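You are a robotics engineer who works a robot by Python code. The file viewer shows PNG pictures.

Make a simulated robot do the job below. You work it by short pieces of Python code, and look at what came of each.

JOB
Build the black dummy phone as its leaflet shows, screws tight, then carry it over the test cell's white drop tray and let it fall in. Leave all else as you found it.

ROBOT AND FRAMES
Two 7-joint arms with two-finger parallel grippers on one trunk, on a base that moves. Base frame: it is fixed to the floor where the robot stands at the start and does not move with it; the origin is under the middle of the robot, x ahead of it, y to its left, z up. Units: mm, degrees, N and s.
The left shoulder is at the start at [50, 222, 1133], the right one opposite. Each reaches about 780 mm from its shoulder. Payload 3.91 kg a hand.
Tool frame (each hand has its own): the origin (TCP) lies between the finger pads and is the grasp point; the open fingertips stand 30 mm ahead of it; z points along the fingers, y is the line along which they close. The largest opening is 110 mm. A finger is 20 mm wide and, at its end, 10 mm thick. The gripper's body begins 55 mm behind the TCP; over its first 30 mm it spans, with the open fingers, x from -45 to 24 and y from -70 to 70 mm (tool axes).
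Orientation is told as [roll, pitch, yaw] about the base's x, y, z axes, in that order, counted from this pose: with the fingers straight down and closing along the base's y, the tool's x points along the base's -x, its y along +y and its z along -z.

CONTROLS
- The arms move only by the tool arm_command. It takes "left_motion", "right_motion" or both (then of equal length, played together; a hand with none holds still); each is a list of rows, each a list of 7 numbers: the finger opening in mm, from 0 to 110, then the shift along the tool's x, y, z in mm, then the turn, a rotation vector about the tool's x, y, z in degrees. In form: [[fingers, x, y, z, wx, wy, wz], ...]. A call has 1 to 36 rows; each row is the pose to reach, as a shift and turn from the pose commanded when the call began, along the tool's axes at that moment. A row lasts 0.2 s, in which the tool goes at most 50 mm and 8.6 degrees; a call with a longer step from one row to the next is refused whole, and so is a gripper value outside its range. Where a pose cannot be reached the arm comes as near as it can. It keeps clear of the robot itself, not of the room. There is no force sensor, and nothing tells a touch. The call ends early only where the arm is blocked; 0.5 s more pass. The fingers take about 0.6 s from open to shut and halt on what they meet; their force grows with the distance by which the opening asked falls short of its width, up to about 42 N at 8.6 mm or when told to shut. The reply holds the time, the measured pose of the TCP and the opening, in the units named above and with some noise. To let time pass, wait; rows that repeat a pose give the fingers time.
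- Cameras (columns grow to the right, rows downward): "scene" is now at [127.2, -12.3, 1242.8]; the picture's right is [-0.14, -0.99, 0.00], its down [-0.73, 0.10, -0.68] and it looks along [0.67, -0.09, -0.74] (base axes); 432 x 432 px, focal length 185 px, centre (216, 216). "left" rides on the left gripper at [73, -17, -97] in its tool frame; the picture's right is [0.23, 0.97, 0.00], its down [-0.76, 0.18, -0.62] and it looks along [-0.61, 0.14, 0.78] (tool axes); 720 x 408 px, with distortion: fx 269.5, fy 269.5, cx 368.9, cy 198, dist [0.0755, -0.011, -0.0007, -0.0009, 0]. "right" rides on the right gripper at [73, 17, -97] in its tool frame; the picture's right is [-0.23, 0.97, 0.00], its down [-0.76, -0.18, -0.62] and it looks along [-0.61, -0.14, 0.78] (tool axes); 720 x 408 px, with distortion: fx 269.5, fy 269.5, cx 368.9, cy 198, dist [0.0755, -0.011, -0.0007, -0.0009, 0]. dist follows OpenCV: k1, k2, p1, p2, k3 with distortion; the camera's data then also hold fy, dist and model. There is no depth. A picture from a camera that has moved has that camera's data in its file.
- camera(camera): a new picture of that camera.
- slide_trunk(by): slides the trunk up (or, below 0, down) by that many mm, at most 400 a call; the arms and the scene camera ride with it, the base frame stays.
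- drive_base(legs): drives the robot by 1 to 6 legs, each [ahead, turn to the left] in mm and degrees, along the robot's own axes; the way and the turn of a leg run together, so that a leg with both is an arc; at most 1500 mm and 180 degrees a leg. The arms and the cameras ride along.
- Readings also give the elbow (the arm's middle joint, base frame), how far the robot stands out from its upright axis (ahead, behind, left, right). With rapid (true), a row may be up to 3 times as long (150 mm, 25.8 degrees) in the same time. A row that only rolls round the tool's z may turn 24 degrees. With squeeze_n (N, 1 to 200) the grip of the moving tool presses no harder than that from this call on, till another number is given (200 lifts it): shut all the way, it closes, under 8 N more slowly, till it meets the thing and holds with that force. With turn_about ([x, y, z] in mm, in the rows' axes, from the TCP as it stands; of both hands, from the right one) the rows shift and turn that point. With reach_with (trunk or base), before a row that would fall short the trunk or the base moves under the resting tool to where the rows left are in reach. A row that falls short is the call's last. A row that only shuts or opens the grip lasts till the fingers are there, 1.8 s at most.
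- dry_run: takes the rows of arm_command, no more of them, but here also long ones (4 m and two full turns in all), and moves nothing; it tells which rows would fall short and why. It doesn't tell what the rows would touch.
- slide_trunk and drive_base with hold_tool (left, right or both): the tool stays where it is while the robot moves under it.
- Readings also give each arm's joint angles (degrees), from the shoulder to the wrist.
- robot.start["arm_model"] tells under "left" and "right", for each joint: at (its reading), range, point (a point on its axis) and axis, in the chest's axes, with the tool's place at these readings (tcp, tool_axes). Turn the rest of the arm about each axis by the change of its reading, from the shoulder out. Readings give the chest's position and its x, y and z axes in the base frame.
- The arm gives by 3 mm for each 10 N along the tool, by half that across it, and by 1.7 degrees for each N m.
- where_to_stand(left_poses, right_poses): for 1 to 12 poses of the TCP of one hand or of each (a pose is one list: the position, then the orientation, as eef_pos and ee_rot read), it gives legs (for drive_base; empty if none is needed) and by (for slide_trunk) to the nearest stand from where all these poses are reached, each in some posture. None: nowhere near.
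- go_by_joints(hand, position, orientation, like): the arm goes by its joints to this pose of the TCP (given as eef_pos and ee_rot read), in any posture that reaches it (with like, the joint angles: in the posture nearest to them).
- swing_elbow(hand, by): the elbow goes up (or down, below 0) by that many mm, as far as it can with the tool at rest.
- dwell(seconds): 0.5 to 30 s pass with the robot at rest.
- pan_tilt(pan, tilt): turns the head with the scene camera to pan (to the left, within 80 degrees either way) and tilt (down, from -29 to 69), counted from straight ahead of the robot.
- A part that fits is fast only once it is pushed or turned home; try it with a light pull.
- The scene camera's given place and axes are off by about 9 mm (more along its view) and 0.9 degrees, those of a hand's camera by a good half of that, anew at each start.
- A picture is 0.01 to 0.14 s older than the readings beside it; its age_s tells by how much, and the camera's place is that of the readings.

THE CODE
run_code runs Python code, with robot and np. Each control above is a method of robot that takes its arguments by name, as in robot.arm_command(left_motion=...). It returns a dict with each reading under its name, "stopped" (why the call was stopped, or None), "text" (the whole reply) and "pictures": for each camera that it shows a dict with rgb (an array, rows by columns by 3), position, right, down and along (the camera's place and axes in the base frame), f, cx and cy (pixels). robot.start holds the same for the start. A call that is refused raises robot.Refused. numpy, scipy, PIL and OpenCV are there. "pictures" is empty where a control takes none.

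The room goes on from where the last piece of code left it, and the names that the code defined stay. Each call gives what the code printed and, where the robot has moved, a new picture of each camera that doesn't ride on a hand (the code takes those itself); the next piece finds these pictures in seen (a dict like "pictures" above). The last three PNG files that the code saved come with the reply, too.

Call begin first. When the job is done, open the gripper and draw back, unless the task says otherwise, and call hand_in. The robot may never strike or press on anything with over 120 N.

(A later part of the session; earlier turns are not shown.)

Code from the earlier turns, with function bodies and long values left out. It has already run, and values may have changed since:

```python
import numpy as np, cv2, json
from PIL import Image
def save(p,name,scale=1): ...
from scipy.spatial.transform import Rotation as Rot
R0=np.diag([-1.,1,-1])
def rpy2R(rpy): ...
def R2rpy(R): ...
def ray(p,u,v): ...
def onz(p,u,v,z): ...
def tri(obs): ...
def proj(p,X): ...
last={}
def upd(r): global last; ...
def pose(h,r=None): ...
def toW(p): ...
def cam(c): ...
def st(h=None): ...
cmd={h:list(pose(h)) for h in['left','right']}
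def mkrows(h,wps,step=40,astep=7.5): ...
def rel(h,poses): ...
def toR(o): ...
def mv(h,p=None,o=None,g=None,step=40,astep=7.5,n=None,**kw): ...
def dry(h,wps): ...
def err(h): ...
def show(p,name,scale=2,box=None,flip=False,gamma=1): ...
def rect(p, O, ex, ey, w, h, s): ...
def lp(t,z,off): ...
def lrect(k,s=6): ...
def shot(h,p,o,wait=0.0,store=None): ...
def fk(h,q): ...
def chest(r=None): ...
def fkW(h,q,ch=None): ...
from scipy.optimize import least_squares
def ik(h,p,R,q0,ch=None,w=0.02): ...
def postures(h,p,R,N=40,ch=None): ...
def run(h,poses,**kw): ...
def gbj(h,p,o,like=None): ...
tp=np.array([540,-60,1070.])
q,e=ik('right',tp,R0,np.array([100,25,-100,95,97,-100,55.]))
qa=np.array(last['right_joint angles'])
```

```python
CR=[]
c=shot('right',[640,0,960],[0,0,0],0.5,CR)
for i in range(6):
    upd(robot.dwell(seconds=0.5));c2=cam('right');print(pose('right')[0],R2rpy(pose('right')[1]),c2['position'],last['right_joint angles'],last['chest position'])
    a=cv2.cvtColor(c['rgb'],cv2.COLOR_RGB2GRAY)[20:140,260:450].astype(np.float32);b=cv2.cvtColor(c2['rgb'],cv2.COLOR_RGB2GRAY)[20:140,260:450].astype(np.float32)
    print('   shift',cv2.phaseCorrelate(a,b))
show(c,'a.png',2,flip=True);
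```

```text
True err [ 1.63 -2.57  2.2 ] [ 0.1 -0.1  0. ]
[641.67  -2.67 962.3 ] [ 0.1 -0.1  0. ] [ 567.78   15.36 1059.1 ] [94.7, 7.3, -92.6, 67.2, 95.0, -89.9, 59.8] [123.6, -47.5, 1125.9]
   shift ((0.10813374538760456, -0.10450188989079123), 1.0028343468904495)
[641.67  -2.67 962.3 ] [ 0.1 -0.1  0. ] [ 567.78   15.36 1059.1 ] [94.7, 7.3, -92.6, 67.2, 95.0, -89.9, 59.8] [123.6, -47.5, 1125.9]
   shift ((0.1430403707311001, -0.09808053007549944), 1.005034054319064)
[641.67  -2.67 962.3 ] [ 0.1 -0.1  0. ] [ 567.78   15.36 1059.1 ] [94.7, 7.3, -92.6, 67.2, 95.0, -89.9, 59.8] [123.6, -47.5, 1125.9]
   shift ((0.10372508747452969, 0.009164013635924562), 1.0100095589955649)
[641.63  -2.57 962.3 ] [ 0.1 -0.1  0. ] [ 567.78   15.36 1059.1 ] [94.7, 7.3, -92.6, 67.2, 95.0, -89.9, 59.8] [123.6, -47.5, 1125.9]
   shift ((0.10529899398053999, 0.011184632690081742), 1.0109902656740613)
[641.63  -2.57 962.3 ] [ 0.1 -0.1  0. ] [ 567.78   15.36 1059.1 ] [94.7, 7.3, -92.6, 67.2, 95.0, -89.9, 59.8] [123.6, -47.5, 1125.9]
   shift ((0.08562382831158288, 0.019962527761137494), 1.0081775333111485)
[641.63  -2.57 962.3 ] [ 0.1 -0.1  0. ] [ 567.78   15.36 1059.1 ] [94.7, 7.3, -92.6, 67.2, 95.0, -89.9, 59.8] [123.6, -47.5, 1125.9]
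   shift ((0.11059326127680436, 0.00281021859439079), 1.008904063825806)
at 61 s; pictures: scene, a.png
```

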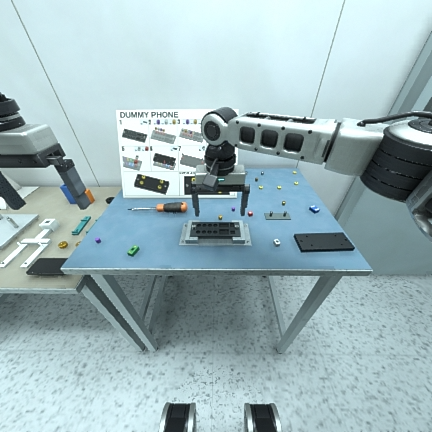

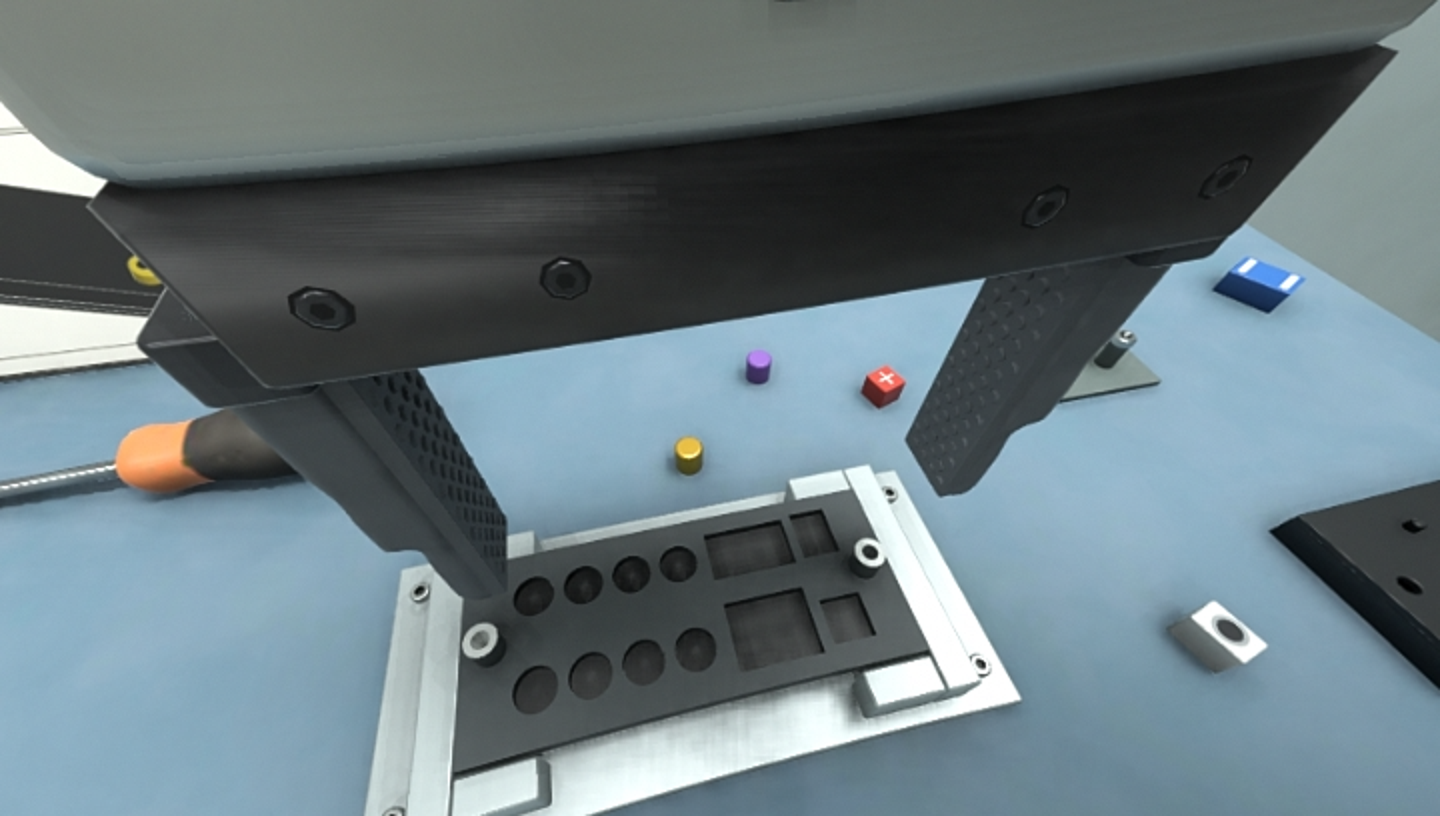

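```python
def shot(h,p=None,o=None,wait=0.5,store=None,quiet=False,**kw):
    ok=True
    if p is not None or o is not None: ok=mv(h,p,o,**kw)
    if wait: upd(robot.dwell(seconds=wait))
    c=cam(h); c['pose']=pose(h); c['cmd']=[x.copy() for x in cmd[h]]; c['q']=last[h+'_joint angles']; c['open']=last[h+'_opening']; c['chest']=chest()
    if not quiet: print(ok,'err',*err(h),c['q'])
    if store is not None: store.append(c)
    return c
CR[0]['cmd']=[np.array([640,0,960.]),R0.copy()]
views=[([640,-30,960],[0,0,0]),([620,-30,960],[0,0,0]),([620,20,960],[0,0,0]),([640,0,1000],[0,0,0]),([640,-10,1000],[0,0,30]),([640,-10,970],[0,0,60]),([640,0,960],[0,0,90]),([640,10,990],[0,0,90]),
([640,0,960],[0,0,45]),([640,0,960],[0,0,-30]),([640,0,970],[0,0,-60]),([640,0,960],[0,0,-85]),([640,0,980],[0,20,0]),([630,0,980],[0,-20,0]),([640,0,985],[20,0,0]),([640,0,985],[-15,0,0]),([640,0,945],[0,0,0]),([640,0,960],[0,0,0])]
for p,o in views:
    t=dry('right',[(p,o)])
    if 'every row' not in t: print('skip',p,o,t[:200]);continue
    shot('right',p,o,0.5,CR)
def sheet(vs,name,cols=3,scale=0.75):
    ims=[cv2.resize(v['rgb'][::-1,::-1],None,fx=scale,fy=scale,interpolation=cv2.INTER_AREA) for v in vs]
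    while len(ims)%cols: ims.append(np.zeros_like(ims[0]))
    Image.fromarray(np.vstack([np.hstack(ims[i:i+cols]) for i in range(0,len(ims),cols)])).save(name)
sheet(CR,'a.png',4,0.55)
```

```text
True err [-0.02 -1.04  1.4 ] [ 0.1 -0.1  0. ] [96.8, 12.4, -94.5, 71.8, 97.2, -89.1, 59.0]
True err [ 0.28 -2.99  1.3 ] [ 0.1 -0.1  0. ] [97.0, 15.0, -94.2, 78.4, 97.0, -88.9, 63.1]
True err [-1.95 -0.33 -0.9 ] [ 0.2 -0.1  0. ] [96.1, 5.8, -93.3, 71.0, 96.5, -89.4, 64.9]
True err [-3.5   1.89 -1.8 ] [ 0.2 -0.1  0. ] [100.3, 6.5, -92.3, 66.1, 99.7, -92.9, 59.6]
True err [-0.99 -1.39  0.3 ] [ 0.19 -0.12 -0.1 ] [98.9, 8.6, -90.0, 67.7, 97.6, -94.4, 29.4]
True err [-1.36 -1.   -0.  ] [ 0.05  0.09 -0.1 ] [96.1, 8.7, -91.0, 68.3, 95.7, -92.1, -0.4]
True err [ 0.04 -0.08 -0.1 ] [ 0.2  0.2 -0.3] [95.2, 6.7, -91.2, 66.5, 95.1, -91.5, -30.1]
True err [ 2.61  0.   -0.8 ] [ 0.2  0.1 -0.3] [97.6, 4.0, -89.2, 62.5, 96.3, -94.6, -31.1]
True err [0.29 1.51 0.2 ] [0.07 0.07 0.  ] [94.8, 6.6, -91.2, 66.4, 94.7, -91.2, 14.6]
True err [1.34 1.28 0.2 ] [-0.27 -0.07 -0.1 ] [95.4, 6.5, -92.7, 66.6, 95.7, -90.4, 89.8]
True err [-0.35  0.09 -0.2 ] [-0.05  0.09  0.2 ] [96.0, 6.5, -91.6, 66.3, 95.9, -91.7, 119.4]
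True err [ 1.57  0.4  -0.7 ] [-0.22  0.28 -0.2 ] [96.0, 6.5, -94.1, 66.1, 97.0, -89.5, 144.4]
True err [-0.25  0.13  0.6 ] [-0.09  0.1   0.03] [92.3, -5.8, -85.6, 35.3, 101.7, -109.2, 43.9]
True err [ 1.36  0.78 -0.1 ] [-0.09  0.1  -0.03] [96.1, 13.3, -91.3, 88.8, 76.7, -85.3, 76.0]
True err [-1.71 -0.53 -1.3 ] [ 0.1 -0.1 -0.1] [87.7, 17.9, -79.2, 76.5, 96.0, -82.1, 58.2]
True err [ 0.45 -0.03 -0.6 ] [ 0.1  0.2 -0.1] [97.5, -3.0, -93.4, 56.3, 90.7, -103.9, 58.1]
True err [ 0.71 -1.    0.2 ] [-0.1  0.1  0. ] [90.8, 6.9, -89.8, 67.0, 90.7, -90.7, 59.9]
True err [ 0.45 -1.42 -1.2 ] [-0.2  0.1  0. ] [92.0, 6.9, -88.8, 66.8, 91.3, -92.2, 59.9]
at 93 s; pictures: scene, a.png
```

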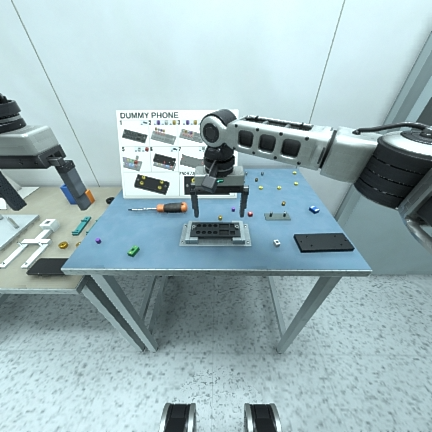

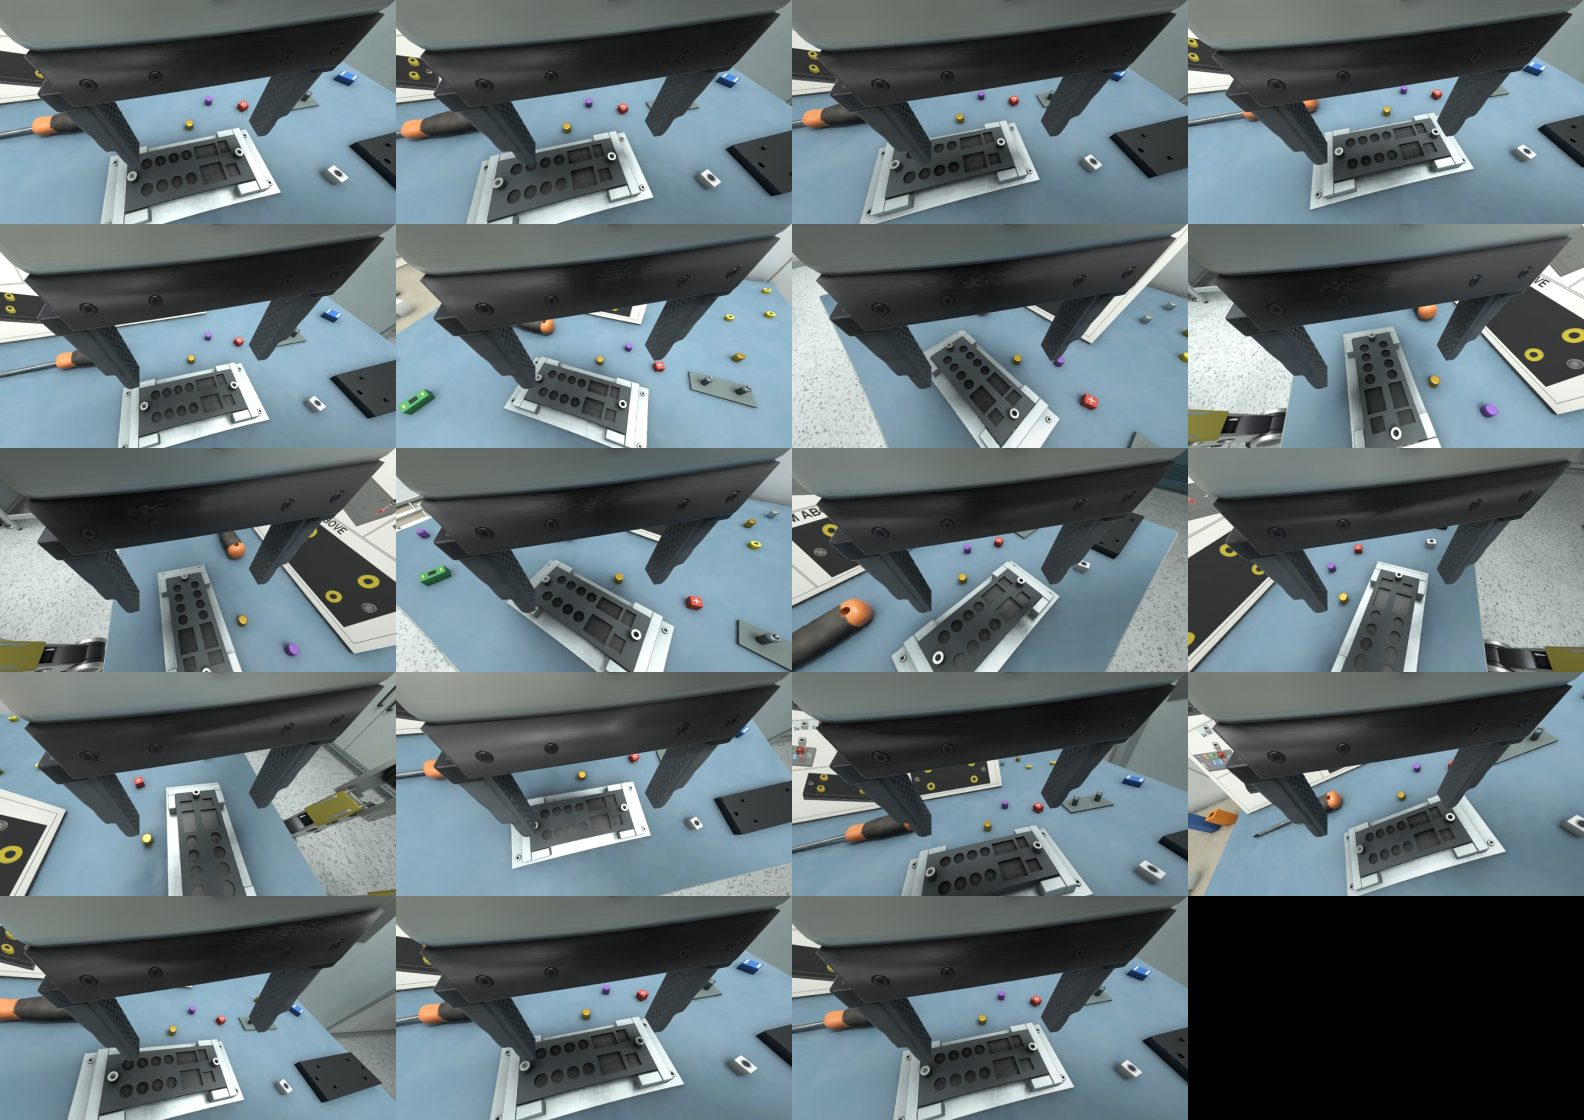

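```python
def ortho(p,c,z,w,h,s=6):
    # top-down, up = +x(n), right = -y ; centre c=(x,y); w along y, h along x
    return rect(p,[c[0]+h/2,c[1]+w/2,z],[0,-1,0],[-1,0,0],w,h,s)
def grid(im,c,w,h,s,step=10,col=(255,0,0)):
    im=im.copy();ov=im.copy()
    for x in np.arange(np.ceil((c[0]-h/2)/step)*step,c[0]+h/2,step):
        v=int(round((c[0]+h/2-x)*s-.5));cv2.line(ov,(0,v),(im.shape[1],v),col,1);cv2.putText(im,'%g'%x,(2,v-2),0,0.4,(255,255,0),1);cv2.putText(ov,'%g'%x,(2,v-2),0,0.4,(255,255,0),1)
    for y in np.arange(np.ceil((c[1]-w/2)/step)*step,c[1]+w/2,step):
        u=int(round((c[1]+w/2-y)*s-.5));cv2.line(ov,(u,0),(u,im.shape[0]),col,1);cv2.putText(im,'%g'%y,(u+2,12),0,0.4,(255,255,0),1);cv2.putText(ov,'%g'%y,(u+2,12),0,0.4,(255,255,0),1)
    return cv2.addWeighted(ov,0.3,im,0.7,0)
def gam(a,g=0.6): return (255*(a/255.)**g).astype(np.uint8)
c0=(660,-40)
ims=[grid(gam(ortho(CR[i],c0,890,340,170,4)),c0,340,170,4,20) for i in [4,8,10]]
Image.fromarray(np.vstack(ims)).save('a.png')
```

```text
at 93 s; pictures: none, as the robot has not moved
```

View /workdir/runs/start0/a.png

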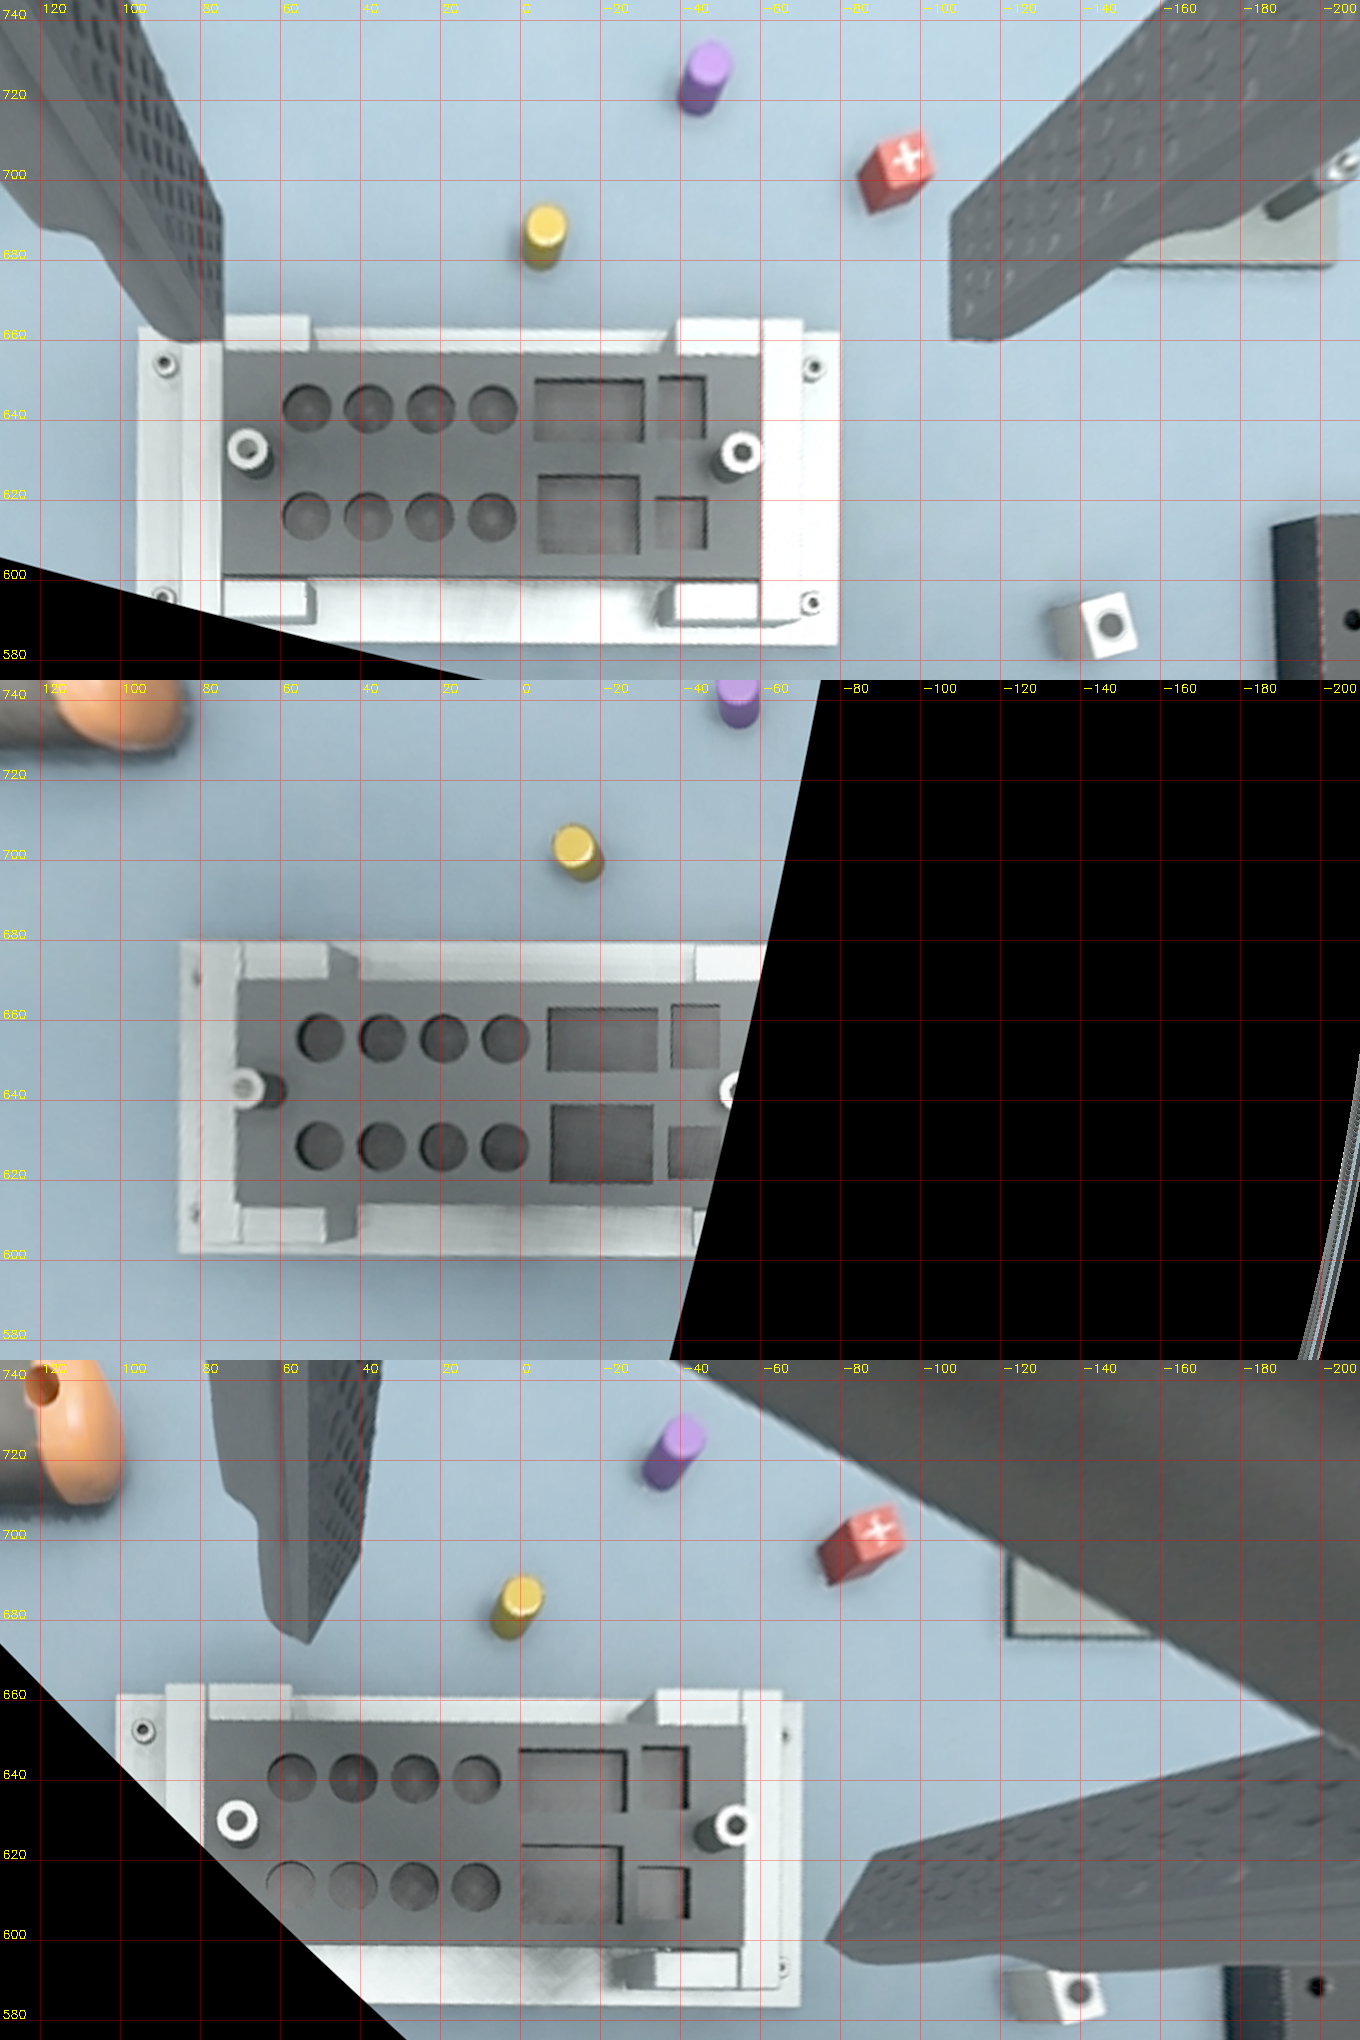

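```python
def toolcam(v):
    p,R=v['pose'];Rc=np.array([v['right'],v['down'],v['along']]).T
    return R.T@(v['position']-p),R.T@Rc
tcs=[toolcam(v) for v in CR]
print(np.array([t[0] for t in tcs]).std(0),np.mean([t[0] for t in tcs],0))
HE={'right':[np.mean([t[0] for t in tcs],0),Rot.from_matrix(np.array([t[1] for t in tcs])).mean().as_matrix()]}
HE0={'right':[x.copy() for x in HE['right']]}
def withpose(v,p,R,he=None):
    t,Rc=he or HE[v['name']];q=dict(v);M=R@Rc
    q['position']=p+R@t;q['right'],q['down'],q['along']=M[:,0],M[:,1],M[:,2];return q
def cal(v,src='pose'): return withpose(v,*v[src])
gm=np.ones((408,720),np.uint8)
poly=np.array([[0,0],[1440,0],[1400,60],[1240,250],[1180,275],[1070,400],[1055,432],[1020,440],[975,497],[935,503],[898,440],[970,292],[432,378],[514,515],[514,598],[470,606],[415,557],[380,556],[225,412],[130,350],[150,295],[80,205],[0,120]])/2
cv2.fillPoly(gm,[poly.astype(np.int32)],0);GM={'right':gm[::-1,::-1].copy()}
def omask(v,c,z,w,h,s):
    q=dict(v);q['rgb']=cv2.erode(GM[v['name']]*255,np.ones((3,3),np.uint8),borderValue=0)
    return ortho(q,c,z,w,h,s)>250
def gray(a): return cv2.cvtColor(a,cv2.COLOR_RGB2GRAY).astype(np.float32)
def feat(a):
    g=np.log(gray(a)+5);return np.clip(cv2.GaussianBlur(g,(0,0),1)-cv2.GaussianBlur(g,(0,0),5),-.15,.15)
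S=3;cc=(629,6)
T=feat(ortho(CR[4],cc,890,130,70,S))[11*S:-11*S,9*S:-9*S]
res=[]
for v in CR:
    best=None
    for z in [884,890,896]:
        im=ortho(v,cc,z,200,130,S);m=omask(v,cc,z,200,130,S);F=feat(im)*cv2.erode(m.astype(np.uint8),np.ones((9,9)))
        sc=cv2.matchTemplate(F,T,cv2.TM_CCORR_NORMED);_,mx,_,loc=cv2.minMaxLoc(sc)
        dx=-(loc[1]+T.shape[0]/2-F.shape[0]/2)/S;dy=-(loc[0]+T.shape[1]/2-F.shape[1]/2)/S
        if best is None or mx>best[0]: best=(mx,z,dx,dy)
    res.append(best);print(np.array(best))
```

```text
[1.16 0.87 0.84] [ 72.72  17.62 -98.1 ]
[  0.92 890.    -0.67  -0.33]
[  0.81 890.    -1.67  -2.  ]
[  0.78 890.    -1.    -1.  ]
[  0.86 890.    -2.33  -0.33]
[  1. 890.  -0.  -0.]
[  0.86 890.     3.    -4.  ]
[  0.8  890.     7.67  -5.33]
[  0.76 890.    11.67  -4.67]
[  0.78 890.    12.67  -3.33]
[  0.85 890.     4.33  -4.  ]
[  0.83 890.    -2.33   4.  ]
[  0.55 890.    -0.67   8.33]
[  0.44 890.     3.    12.  ]
[  0.76 896.     2.    -0.  ]
[  0.76 890.    -3.    -1.33]
[  0.79 890.    -2.    -1.33]
[  0.8  890.    -1.33  -0.67]
[  0.9  890.    -0.33  -0.  ]
[  0.91 890.    -0.67   0.33]
at 93 s; pictures: none, as the robot has not moved
```

```python
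tc=np.array([ (v['cmd'][1].T@(v['position']-v['cmd'][0])) for v in CR]);print('cam vs cmd',tc.mean(0),tc.std(0))
for v in CR:
    Rc=np.array([v['right'],v['down'],v['along']]).T
    pc=v['position']-v['pose'][1]@np.array([73,17,-97.])
    pf,Rf,_=fkW('right',v['q'],v['chest'])
    print('cam-cmd',pc-v['cmd'][0],'meas-cmd',v['pose'][0]-v['cmd'][0],'fk-cmd',pf-v['cmd'][0],Rot.from_matrix(v['cmd'][1].T@Rc@HE['right'][1].T).as_rotvec(degrees=True),Rot.from_matrix(v['cmd'][1].T@v['pose'][1]).as_rotvec(degrees=True))
```

```text
cam vs cmd [ 73.04  17.33 -97.95] [1.41 1.45 1.18]
Traceback (most recent call last):
  File "code22", line 6, in <module>
    pf,Rf,_=fkW('right',v['q'],v['chest'])
                               ~^^^^^^^^^
KeyError: 'chest'
at 93 s; pictures: none, as the robot has not moved
```

```python
CR[0]['chest']=CR[1]['chest']
for v in CR:
    Rc=np.array([v['right'],v['down'],v['along']]).T
    pc=v['position']-v['pose'][1]@np.array([73,17,-97.])
    pf,Rf,_=fkW('right',v['q'],v['chest'])
    print('cam-cmd',pc-v['cmd'][0],'meas-cmd',v['pose'][0]-v['cmd'][0],'fk-cmd',pf-v['cmd'][0],Rot.from_matrix(v['cmd'][1].T@Rc@HE['right'][1].T).as_rotvec(degrees=True),Rot.from_matrix(v['cmd'][1].T@v['pose'][1]).as_rotvec(degrees=True))
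from scipy.ndimage import map_coordinates
def fitcircle(v,c,z,r,sign=1,search=2.0,s=8,chan=None,band=0.9,usemask=True,minfrac=0.7,dbg=False):
    W=2*(r+search+2.5)
    im=ortho(v,c,z,W,W,s); N=im.shape[0]
    g=np.log(gray(im)+8) if chan is None else chan(im.astype(np.float32))
    m=omask(v,c,z,W,W,s) if usemask else np.ones_like(g,bool)
    g=cv2.GaussianBlur(g,(0,0),1.5)
    th=np.linspace(0,2*np.pi,72,endpoint=False);co,si=np.cos(th),np.sin(th)
    gx=cv2.Sobel(g,cv2.CV_32F,1,0,ksize=3)/8*m;gy=cv2.Sobel(g,cv2.CV_32F,0,1,ksize=3)/8*m
    c0=W*s/2-.5
    offs=np.arange(-search,search+.01,0.25)*s
    U,V=np.meshgrid(offs+c0,offs+c0);U=U.ravel()[:,None];V=V.ravel()[:,None]
    uu,vv=U+r*s*co,V+r*s*si
    gr=map_coordinates(gx,[vv,uu],order=1)*co+map_coordinates(gy,[vv,uu],order=1)*si
    gr=gr*sign if sign else np.abs(gr)
    sc=(np.sign(gr)*np.sqrt(np.abs(gr))).mean(1);k=sc.argmax();u0,v0=U[k,0],V[k,0];rr=r*s
    for it in range(2):
        rs=rr+np.linspace(-band,band,19)[:,None]*s
        uu,vv=u0+rs*co,v0+rs*si
        gr=map_coordinates(gx,[vv,uu],order=1)*co+map_coordinates(gy,[vv,uu],order=1)*si
        gr=gr*sign if sign else np.abs(gr)
        j=gr.argmax(0);w=gr.max(0);mk=(map_coordinates(m.astype(float),[vv,uu],order=1).min(0)>.99)
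        ok=(j>0)&(j<18)&(w>0)&mk
        if ok.mean()<minfrac: return None
        jj=np.clip(j,1,17);a,b,cc_=gr[jj-1,np.arange(72)],gr[jj,np.arange(72)],gr[jj+1,np.arange(72)]
        re=rs[jj,0]+(rs[1,0]-rs[0,0])*np.clip(0.5*(a-cc_)/(a-2*b+cc_-1e-12),-1,1)
        eu,ev=(u0+re*co)[ok],(v0+re*si)[ok]
        so=least_squares(lambda x:np.hypot(eu-x[0],ev-x[1])-x[2],[u0,v0,rr],loss='soft_l1',f_scale=0.8);u0,v0,rr=so.x
    X=np.array([c[0]-(v0-c0)/s,c[1]-(u0-c0)/s,z])
    out=dict(X=X,r=rr/s,rms=np.sqrt(np.mean(so.fun**2))/s,uv=proj(v,X)[0],frac=ok.mean())
    if dbg:
        d=gam(im).copy();cv2.circle(d,(int(u0*16),int(v0*16)),int(rr*16),(255,0,0),1,cv2.LINE_AA,4);out['im']=d
    return out
FT={}
for i,y in enumerate([53.3,38,22.5,7]):
    FT['f%d'%i]=([642.8,y,890],6.0,1);FT['n%d'%i]=([615.8,y,890],6.0,1)
for k,(X,r,sg) in FT.items():
    o=fitcircle(CR[4],X[:2],X[2],r,sg);print(k,o and (o['X'],o['r'],o['rms'],o['frac']))
```

```text
cam-cmd [ 0.91 -1.38  2.1 ] meas-cmd [ 1.63 -2.57  2.2 ] fk-cmd [ 1.39 -2.56 -6.18] [-0.17 -0.24  0.08] [-0.1 -0.1 -0. ]
cam-cmd [-0.66 -0.34  1.6 ] meas-cmd [-0.02 -1.04  1.4 ] fk-cmd [ 0.46 -0.81  0.64] [-0.05 -0.14  0.02] [-0.1 -0.1 -0. ]
cam-cmd [ 1.07 -1.54  2.2 ] meas-cmd [ 0.28 -2.99  1.3 ] fk-cmd [ 1.22 -3.03  0.6 ] [-0.09 -0.15  0.1 ] [-0.1 -0.1 -0. ]
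cam-cmd [-2.55 -0.41  0.97] meas-cmd [-1.95 -0.33 -0.9 ] fk-cmd [-1.13 -1.05 -1.19] [-0.01 -0.22  0.08] [-0.2 -0.1 -0. ]
cam-cmd [-1.53  2.67 -1.83] meas-cmd [-3.5   1.89 -1.8 ] fk-cmd [-2.34  0.93 -0.52] [-0.05 -0.18 -0.  ] [-0.2 -0.1 -0. ]
cam-cmd [-0.85  0.11  0.93] meas-cmd [-0.99 -1.39  0.3 ] fk-cmd [-1.33 -1.28 -0.54] [-0.06 -0.16  0.18] [-0.1 -0.2  0.1]
cam-cmd [0.42 1.14 1.57] meas-cmd [-1.36 -1.   -0.  ] fk-cmd [0.44 1.13 1.38] [-0.06  0.07  0.04] [-0.1 -0.   0.1]
cam-cmd [-0.04  1.12  1.5 ] meas-cmd [ 0.04 -0.08 -0.1 ] fk-cmd [-0.12  0.96  1.07] [-0.15 -0.08  0.19] [-0.2 -0.2  0.3]
cam-cmd [3.59 1.97 0.13] meas-cmd [ 2.61  0.   -0.8 ] fk-cmd [2.36 1.62 0.43] [-0.15 -0.09  0.15] [-0.1 -0.2  0.3]
cam-cmd [0.48 2.71 0.37] meas-cmd [0.29 1.51 0.2 ] fk-cmd [1.06 2.74 0.88] [-0.06 -0.08  0.08] [-0.1  0.  -0. ]
cam-cmd [-0.13  1.14  1.02] meas-cmd [1.34 1.28 0.2 ] fk-cmd [-0.57  1.3  -0.75] [ 0.09 -0.03  0.05] [ 0.2 -0.2  0.1]
cam-cmd [0.26 1.17 0.93] meas-cmd [-0.35  0.09 -0.2 ] fk-cmd [-0.46  0.91 -0.53] [ 0.17 -0.04 -0.21] [ 0.1 -0.  -0.2]
cam-cmd [2.07 1.44 1.25] meas-cmd [ 1.57  0.4  -0.7 ] fk-cmd [ 2.3   0.   -1.66] [ 0.13 -0.06  0.08] [ 0.3 -0.2  0.2]
cam-cmd [1.05 1.16 2.35] meas-cmd [-0.25  0.13  0.6 ] fk-cmd [0.57 0.57 1.  ] [0.02 0.09 0.  ] [ 0.1  0.1 -0. ]
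cam-cmd [1.27 0.85 1.67] meas-cmd [ 1.36  0.78 -0.1 ] fk-cmd [1.15 1.98 0.53] [ 0.21  0.1  -0.04] [ 0.1  0.1 -0. ]
cam-cmd [-1.68  0.87 -1.31] meas-cmd [-1.71 -0.53 -1.3 ] fk-cmd [-0.52  0.43 -1.1 ] [-0.2  -0.18  0.07] [-0.1  -0.13  0.06]
cam-cmd [-1.31  0.19  1.08] meas-cmd [ 0.45 -0.03 -0.6 ] fk-cmd [-0.88  0.26 -0.46] [-0.05  0.21  0.11] [-0.1   0.22  0.05]
cam-cmd [0.91 0.77 2.7 ] meas-cmd [ 0.71 -1.    0.2 ] fk-cmd [ 1.16 -1.    1.31] [-0.01  0.11  0.07] [ 0.1  0.1 -0. ]
cam-cmd [0.45 0.96 0.63] meas-cmd [ 0.45 -1.42 -1.2 ] fk-cmd [ 1.72 -1.63  0.77] [ 0.1   0.05 -0.04] [ 0.2  0.1 -0. ]
f0 (array([642.8 ,  53.17, 890.  ]), np.float64(6.019967353290828), np.float64(0.10392443721539663), np.float64(1.0))
n0 (array([615.91,  53.34, 890.  ]), np.float64(6.088530148687627), np.float64(0.06250348417107689), np.float64(1.0))
f1 (array([642.69,  37.7 , 890.  ]), np.float64(6.092198267930171), np.float64(0.11988183855943782), np.float64(1.0))
n1 (array([615.73,  37.92, 890.  ]), np.float64(6.128499283268265), np.float64(0.08165550857171328), np.float64(1.0))
f2 (array([642.59,  22.25, 890.  ]), np.float64(6.0700916572813854), np.float64(0.07538986822663431), np.float64(1.0))
n2 (array([615.64,  22.49, 890.  ]), np.float64(6.133488400238073), np.float64(0.07252968773429364), np.float64(1.0))
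f3 (array([642.51,   6.82, 890.  ]), np.float64(6.074036070083034), np.float64(0.0761776327065067), np.float64(1.0))
n3 (array([615.57,   7.  , 890.  ]), np.float64(6.1094403005431746), np.float64(0.06297206509585315), np.float64(1.0))
at 93 s; pictures: none, as the robot has not moved
```

```python
# initial: holes only
obs=[]
for i,v in enumerate(CR):
    _,z,dx,dy=res[i]
    for k,(X,r,sg) in FT.items():
        o=fitcircle(v,(X[0]+dx,X[1]+dy),z,r*(1 if z==890 else .97),sg,search=1.5)
        if o and o['rms']<0.25: obs.append((i,k,o['uv']))
print(len(obs),[sum(o[0]==i for o in obs) for i in range(len(CR))])
def camtool(v):
    # tool pose implied by the reported camera pose
    Rc=np.array([v['right'],v['down'],v['along']]).T;t,Rh=HE0[v['name']]
    R=Rc@Rh.T;U,_,Vt=np.linalg.svd(R);R=U@Vt;return v['position']-R@t,R
def BA(views,obs,X0,h,src='pose',sp=1.0,sr=0.15,spx=0.25,he0=None,verbose=True):
    keys=sorted(set(o[1] for o in obs));ki={k:i for i,k in enumerate(keys)};n=len(views)
    base=[camtool(v) if src=='cam' else v[src] for v in views]
    t0,Rh0=he0 or HE0[h]
    byv=[[o for o in obs if o[0]==i] for i in range(n)]
    idx=[np.array([ki[o[1]] for o in b],int) for b in byv];uvs=[np.array([o[2] for o in b]).reshape(-1,2) for b in byv]
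    def unpack(x):
        he=[t0+x[:3],Rot.from_rotvec(np.radians(x[3:6])).as_matrix()@Rh0];d=x[6:6+6*n].reshape(n,6);X=x[6+6*n:].reshape(-1,3);return he,d,X
    def f(x):
        he,d,X=unpack(x);out=[];dR=Rot.from_rotvec(np.radians(d[:,3:])).as_matrix()
        for i,v in enumerate(views):
            if len(idx[i]): out.append(((proj(withpose(v,base[i][0]+d[i,:3],dR[i]@base[i][1],he),X[idx[i]])-uvs[i])/spx).ravel())
        return np.r_[np.concatenate(out),(d[:,:3]/sp).ravel(),(d[:,3:]/sr).ravel(),x[:3]/8,x[3:6]/1.0]
    x0=np.r_[np.zeros(6+6*n),np.array([X0[k] for k in keys],float).ravel()]
    so=least_squares(f,x0,loss='soft_l1',f_scale=2,x_scale=1.0);he,d,X=unpack(so.x)
    m=2*len(obs);cov=np.linalg.inv(so.jac.T@so.jac)
    if verbose: print(src,'px rms',np.sqrt(np.mean(so.fun[:m]**2))*spx,'he',he[0],so.x[3:6],'sd',np.sqrt(np.diag(cov))[:6],'dpos std',d[:,:3].std(0),'drot std',d[:,3:].std(0))
    return he,d,dict(zip(keys,X)),so
X0={k:v[0] for k,v in FT.items()}
for src in ['pose','cam','cmd']:
    he,d,X,so=BA(CR,obs,X0,'right',src)
    print(X['f0'],X['n3'])
```

```text
137 [8, 7, 6, 8, 8, 8, 8, 8, 8, 8, 8, 4, 4, 6, 8, 8, 7, 7, 8]
pose px rms 0.05289235942304364 he [ 68.4   22.2  -96.67] [ 0.02 -0.28  0.  ] sd [1.21 1.05 2.01 0.24 0.23 0.52] dpos std [0.56 0.52 0.39] drot std [0.02 0.02 0.03]
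[650.74  58.43 881.48] [622.12  10.35 881.63]
cam px rms 0.05633280674381954 he [ 67.06  22.99 -96.65] [-0.   -0.28  0.16] sd [1.22 1.05 2.08 0.24 0.23 0.53] dpos std [0.62 0.48 0.48] drot std [0.02 0.02 0.03]
[650.92  58.82 884.18] [622.58  11.53 884.32]
cmd px rms 0.06079429287414597 he [ 68.45  21.77 -94.89] [-0.22 -0.43  0.48] sd [1.28 1.08 2.07 0.24 0.23 0.54] dpos std [0.95 0.91 0.57] drot std [0.02 0.03 0.04]
[650.78  57.98 881.72] [622.1   10.56 881.55]
at 93 s; pictures: none, as the robot has not moved
```

```python
he,d,X,so=BA(CR,obs,X0,'right','pose');HE['right']=he
def refined(views,d,src='pose'):
    return [withpose(v,v[src][0]+d[i,:3],Rot.from_rotvec(np.radians(d[i,3:])).as_matrix()@v[src][1]) for i,v in enumerate(views)]
CV=refined(CR,d)
def to_uv(v,X): return proj(v,X)[0]
def tri_o(lst):
    return tri([(cv,*to_uv(raw,[x,y,z])) for cv,raw,(x,y,z) in lst])
def o2w(c0,w,h,s,u,v,z): return (c0[0]+h/2-v/s,c0[1]+w/2-u/s,z)
G=lambda u,v:o2w(c0,340,170,4,u,v,890)
for nm,pp in dict(bL=[(247,449),(245,1088-680),(237,1820-1360)],bR=[(742,452),None,(735,1825-1360)],gold=[(546,225),(574,845-680),(524,1595-1360)],pur=[(709,63),None,(683,1436-1360)],wh=[(1111,625),None,(1079,1992-1360)],red=[(908,158),None,(878,1530-1360)],sBL=[(164,363),(196,977-680),(143,1730-1360)],sBR=[(815,367),None,(786,1735-1360)],sFR=[(813,602),None,(783,1967-1360)]).items():
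    print(nm,tri_o([(CV[i],CR[i],G(*p)) for i,p in zip([4,8,10],pp) if p]))
```

```text
pose px rms 0.05289235942304364 he [ 68.4   22.2  -96.67] [ 0.02 -0.28  0.  ] sd [1.21 1.05 2.01 0.24 0.23 0.52] dpos std [0.56 0.52 0.39] drot std [0.02 0.02 0.03]
bL (array([636.97,  71.83, 891.27]), [0.04, 0.02, 0.04])
bR (array([635.76, -51.01, 892.11]), [0.0, 0.0])
gold (array([704.41,  -5.28, 872.31]), [0.28, 0.09, 0.22])
pur (array([748.12, -49.26, 872.99]), [0.19, 0.19])
wh (array([ 594.84, -155.98,  875.08]), [0.04, 0.04])
red (array([ 722.38, -103.37,  872.77]), [0.27, 0.27])
sBL (array([669.29, 100.9 , 867.46]), [0.39, 0.78, 0.4])
sBR (array([666.12, -78.63, 871.34]), [0.26, 0.26])
sFR (array([601.83, -78.3 , 870.38]), [0.09, 0.09])
at 93 s; pictures: none, as the robot has not moved
```

```python
FT2={k:(X[k],6.35,1) for k in X}
FT2.update(bL=([636.97,71.83,891.5],2.2,1),bR=([635.76,-51.01,891.8],2.2,1),bLo=([636.97,71.83,891.5],4.6,-1),bRo=([635.76,-51.01,891.8],4.6,-1),wh=([594.84,-155.98,875],3.2,1),
 sBL=([669.0,100.9,868.5],1.4,1),sBR=([667.1,-79.6,868.5],1.4,1),sFR=([602,-80,868.5],1.4,1),sFL=([603.8,101.5,868.5],1.4,1))
def collect(CV,FT2,search=1.5):
    obs=[];rad={}
    for i,v in enumerate(CV):
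        for k,(Xk,r,sg) in FT2.items():
            if (np.array(Xk)-v['position'])@v['along']<20: continue
            o=fitcircle(v,Xk[:2],Xk[2],r,sg,search=search,band=0.7,minfrac=0.9)
            if o and o['rms']<0.16 and abs(o['r']-r)<0.5: obs.append((i,k,o['uv']));rad.setdefault(k,[]).append(o['r'])
    return obs,rad
obs2,rad=collect(CV,FT2,2.0)
print({k:(len(v),round(float(np.mean(v)),2)) for k,v in rad.items()})
obs2=[o for o in obs2 if len(rad[o[1]])>=4]
for src in ['cam','cmd','pose']:
    he,d,X2,so=BA(CR,obs2,{k:v[0] for k,v in FT2.items()},'right',src,spx=0.15)
for k in X2: print(k,X2[k])
print(d)
```

```text
{'f1': (15, 6.28), 'f2': (17, 6.28), 'f3': (16, 6.27), 'n0': (15, 6.32), 'n1': (16, 6.33), 'n2': (18, 6.33), 'n3': (17, 6.33), 'bR': (18, 2.23), 'wh': (10, 3.14), 'sBL': (8, 1.29), 'sBR': (7, 1.18), 'sFR': (8, 1.27), 'bL': (13, 2.49), 'sFL': (5, 1.36), 'f0': (11, 6.25), 'bRo': (2, 5.03), 'bLo': (1, 5.06)}
cam px rms 0.04278367701508851 he [ 67.11  23.09 -96.75] [ 0.   -0.29  0.18] sd [1.01 0.66 2.   0.12 0.13 0.28] dpos std [0.63 0.49 0.67] drot std [0.06 0.04 0.05]
cmd px rms 0.046662154938288895 he [ 68.63  21.71 -95.46] [-0.06 -0.4  -0.02] sd [1.08 0.69 2.01 0.13 0.13 0.27] dpos std [1.   1.02 0.71] drot std [0.06 0.07 0.09]
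pose px rms 0.04327601177815928 he [ 68.28  22.16 -96.99] [ 0.   -0.24  0.01] sd [0.98 0.66 1.93 0.13 0.12 0.27] dpos std [0.55 0.48 0.49] drot std [0.06 0.04 0.05]
bL [636.72  71.64 892.33]
bR [635.62 -51.16 892.44]
f0 [650.75  58.45 881.68]
f1 [650.64  42.33 881.66]
f2 [650.48  26.2  881.73]
f3 [650.3  10.1 881.8]
n0 [622.57  58.7  881.68]
n1 [622.41  42.55 881.74]
n2 [622.26  26.45 881.78]
n3 [622.11  10.36 881.85]
sBL [669.85 101.33 865.33]
sBR [668.73 -81.77 864.61]
sFL [603.76 102.   864.96]
sFR [602.38 -81.2  864.52]
wh [ 594.99 -158.76  872.28]
[[-0.79  0.27 -0.71  0.02 -0.02 -0.  ]
 [ 0.07 -0.15 -0.51 -0.01 -0.01 -0.04]
 [ 0.32 -0.25 -0.9  -0.06 -0.01 -0.04]
 [ 0.32 -0.85 -0.03 -0.12 -0.04 -0.01]
 [ 1.02 -0.87  0.63 -0.09 -0.02 -0.04]
 [-0.37  0.16 -0.47  0.04  0.01 -0.02]
 [ 0.69  0.53  0.48 -0.01  0.01 -0.06]
 [-0.16  0.15  0.29 -0.04  0.01  0.14]
 [-0.28 -0.    0.32  0.03  0.03  0.03]
 [ 0.31 -0.64 -0.57 -0.05 -0.06 -0.  ]
 [-1.22 -0.02 -0.03 -0.02  0.08  0.06]
 [ 0.83  0.52  0.52 -0.01 -0.02  0.06]
 [ 0.3  -0.33 -0.25  0.    0.    0.03]
 [ 0.01 -0.   -0.65  0.04  0.09 -0.  ]
 [-0.49 -0.36  0.43  0.07  0.04  0.01]
 [ 0.28  0.4   0.19  0.02 -0.07 -0.03]
 [-0.58 -0.16  0.25 -0.05 -0.01 -0.04]
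 [-0.25  0.61  0.14  0.06  0.02 -0.03]
 [-0.06  1.    0.81  0.16 -0.05 -0.03]]
at 93 s; pictures: none, as the robot has not moved
```

```python
HE['right']=he;MAP=dict(X2)
mv('right',[560,-80,960],[0,0,0])
FR=[]
for g in [110,80,50,24,10,0]:
    mv('right',g=g);c=shot('right',store=FR,quiet=True);print(g,c['open'])
def crop(v,X,half=40,scale=8,g=0.6,marks=None):
    u,vv=proj(v,X)[0];u,vv=int(round(u)),int(round(vv))
    a=cv2.copyMakeBorder(v['rgb'],half,half,half,half,cv2.BORDER_CONSTANT)[vv:vv+2*half,u:u+2*half]
    a=cv2.resize(gam(a,g),None,fx=scale,fy=scale,interpolation=cv2.INTER_CUBIC)
    if marks is not None:
        for m in proj(v,marks):
            x,y=(m[0]-u+half+.5)*scale-.5,(m[1]-vv+half+.5)*scale-.5
            cv2.drawMarker(a,(int(round(x)),int(round(y))),(255,0,0),cv2.MARKER_CROSS,9,1)
    return np.ascontiguousarray(a[::-1,::-1])
def toolview(v,he=None): return withpose(v,np.zeros(3),np.eye(3),he)
ims=[]
for v in [FR[0],FR[2],FR[3]]:
    tv=toolview(v);o=v['open']/2
    for sg in [1,-1]:
        mk=[[x,sg*(o+y),z] for x in(-10,10) for y in (0,10) for z in (30,10)]
        ims.append(crop(tv,[0,sg*(o+4),22],32,8,marks=mk))
Image.fromarray(np.vstack([np.hstack(ims[0:2]),np.hstack(ims[2:4]),np.hstack(ims[4:6])])).save('a.png')
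show(FR[4],'b.png',2,flip=True,gamma=0.7);
```

```text
110 110.0
80 80.3
50 50.1
24 24.1
10 10.0
0 0.0
at 100 s; pictures: scene, a.png, b.png
```

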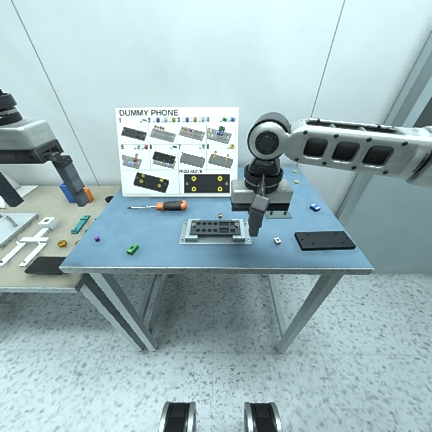

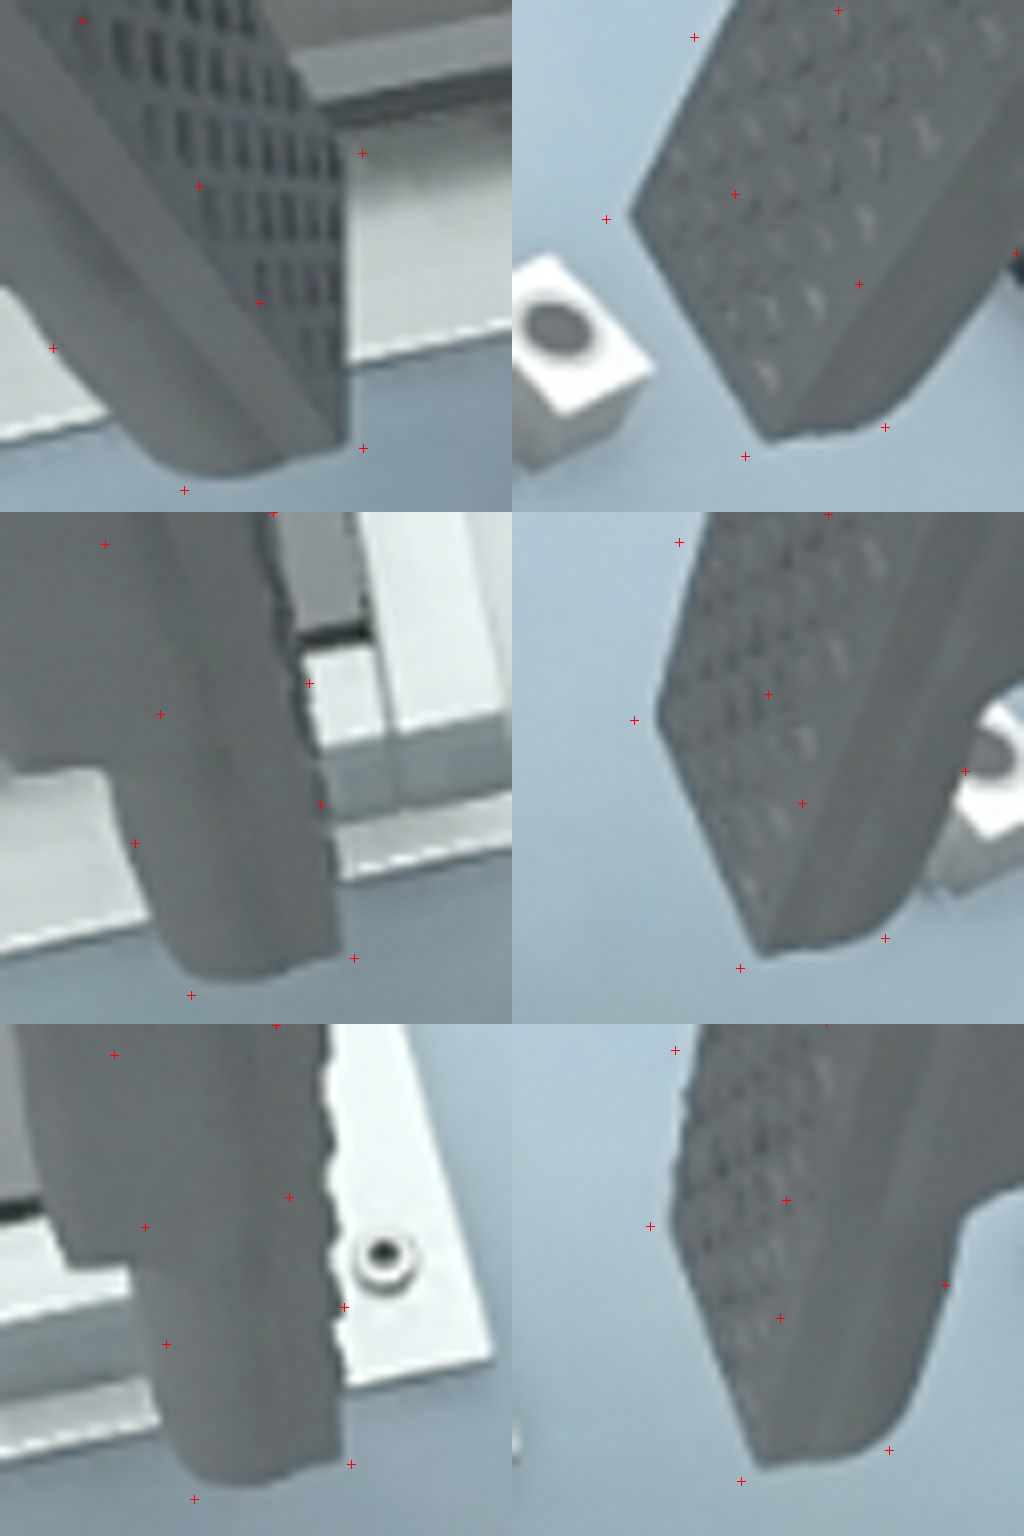

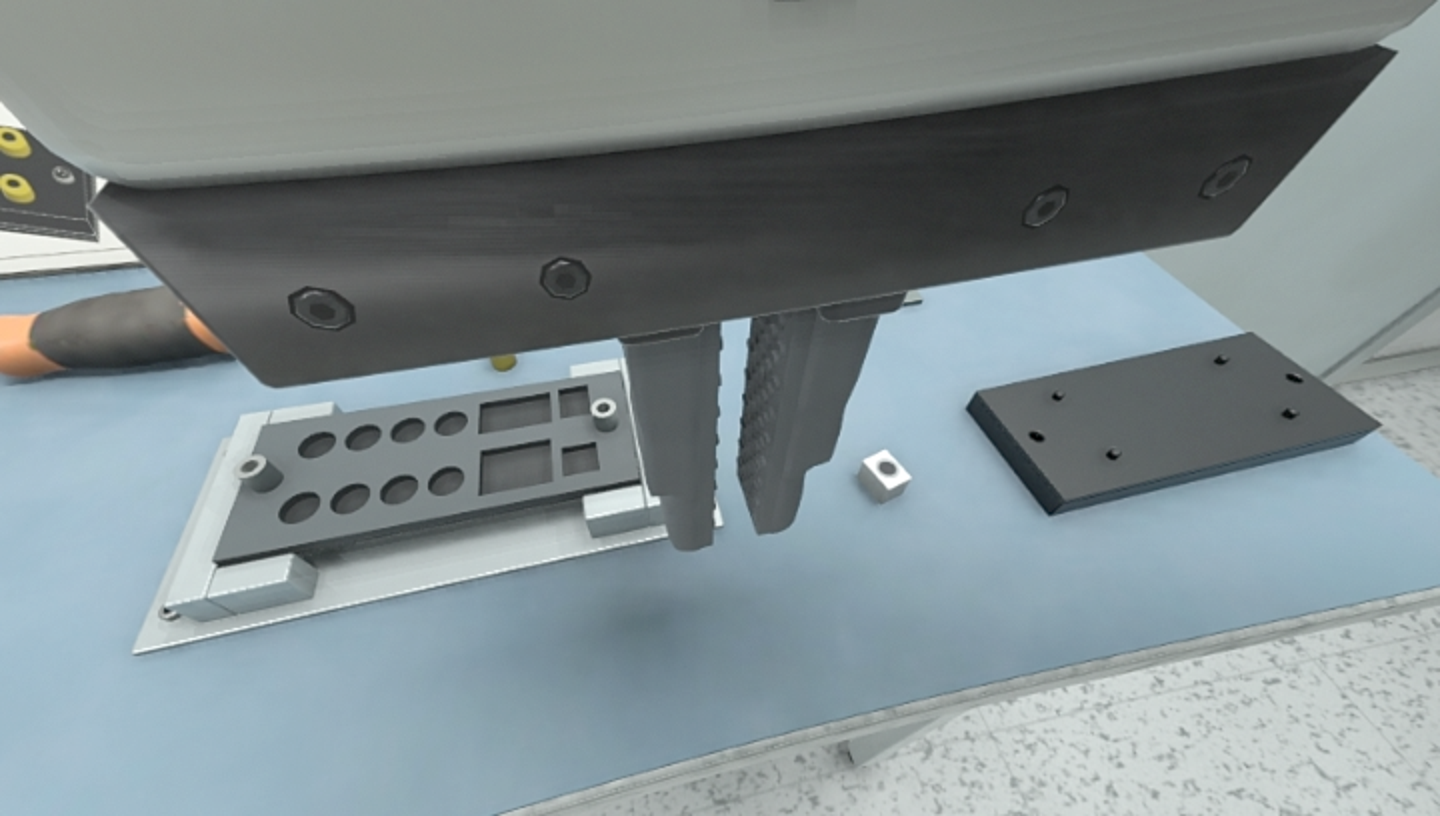

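```python
def uncrop(v,X,xf,yf,half=32,scale=8):
    u,vv=proj(v,X)[0];u,vv=int(round(u)),int(round(vv));N=2*half*scale
    return ((N-1-xf+.5)/scale-.5+u-half,(N-1-yf+.5)/scale-.5+vv-half)
def fingercorner(FRs,sg,pts):
    ob=[]
    for v,(xf,yf) in zip(FRs,pts):
        tv=toolview(v);o=v['open']/2;uv=uncrop(tv,[0,sg*(o+4),22],xf,yf)
        q=dict(tv);q['position']=tv['position']-np.array([0,sg*o,0]);ob.append((q,*uv))
    return tri(ob)
F3=[FR[0],FR[2],FR[3]]
print(fingercorner(F3,1,[(348,447),(344,443),(345,436)]))
print(fingercorner(F3,-1,[(254,443),(250,447),(246,446)]))
print(fingercorner(F3,-1,[(117,215),(144,208),(158,201)]))
CV=refined(CR,d)
ims=[grid(gam(ortho(CV[i],(705,-5),z,36,36,14)),(705,-5),36,36,14,5) for z in (862,873) for i in [0,7,11]]
Image.fromarray(np.vstack([np.hstack(ims[:3]),np.hstack(ims[3:])])).save('a.png')
ims=[grid(gam(ortho(CV[i],(636,10),881.75,200,95,7)),(636,10),200,95,7,10) for i in [0,8]]
Image.fromarray(np.vstack(ims)).save('b.png')
```

```text
(array([10.38,  0.47, 28.45]), [0.03, 0.04, 0.04])
(array([10.16, -0.99, 28.67]), [0.11, 0.17, 0.08])
(array([-9.16, -1.1 , 28.95]), [0.14, 0.14, 0.0])
at 100 s; pictures: a.png, b.png
```

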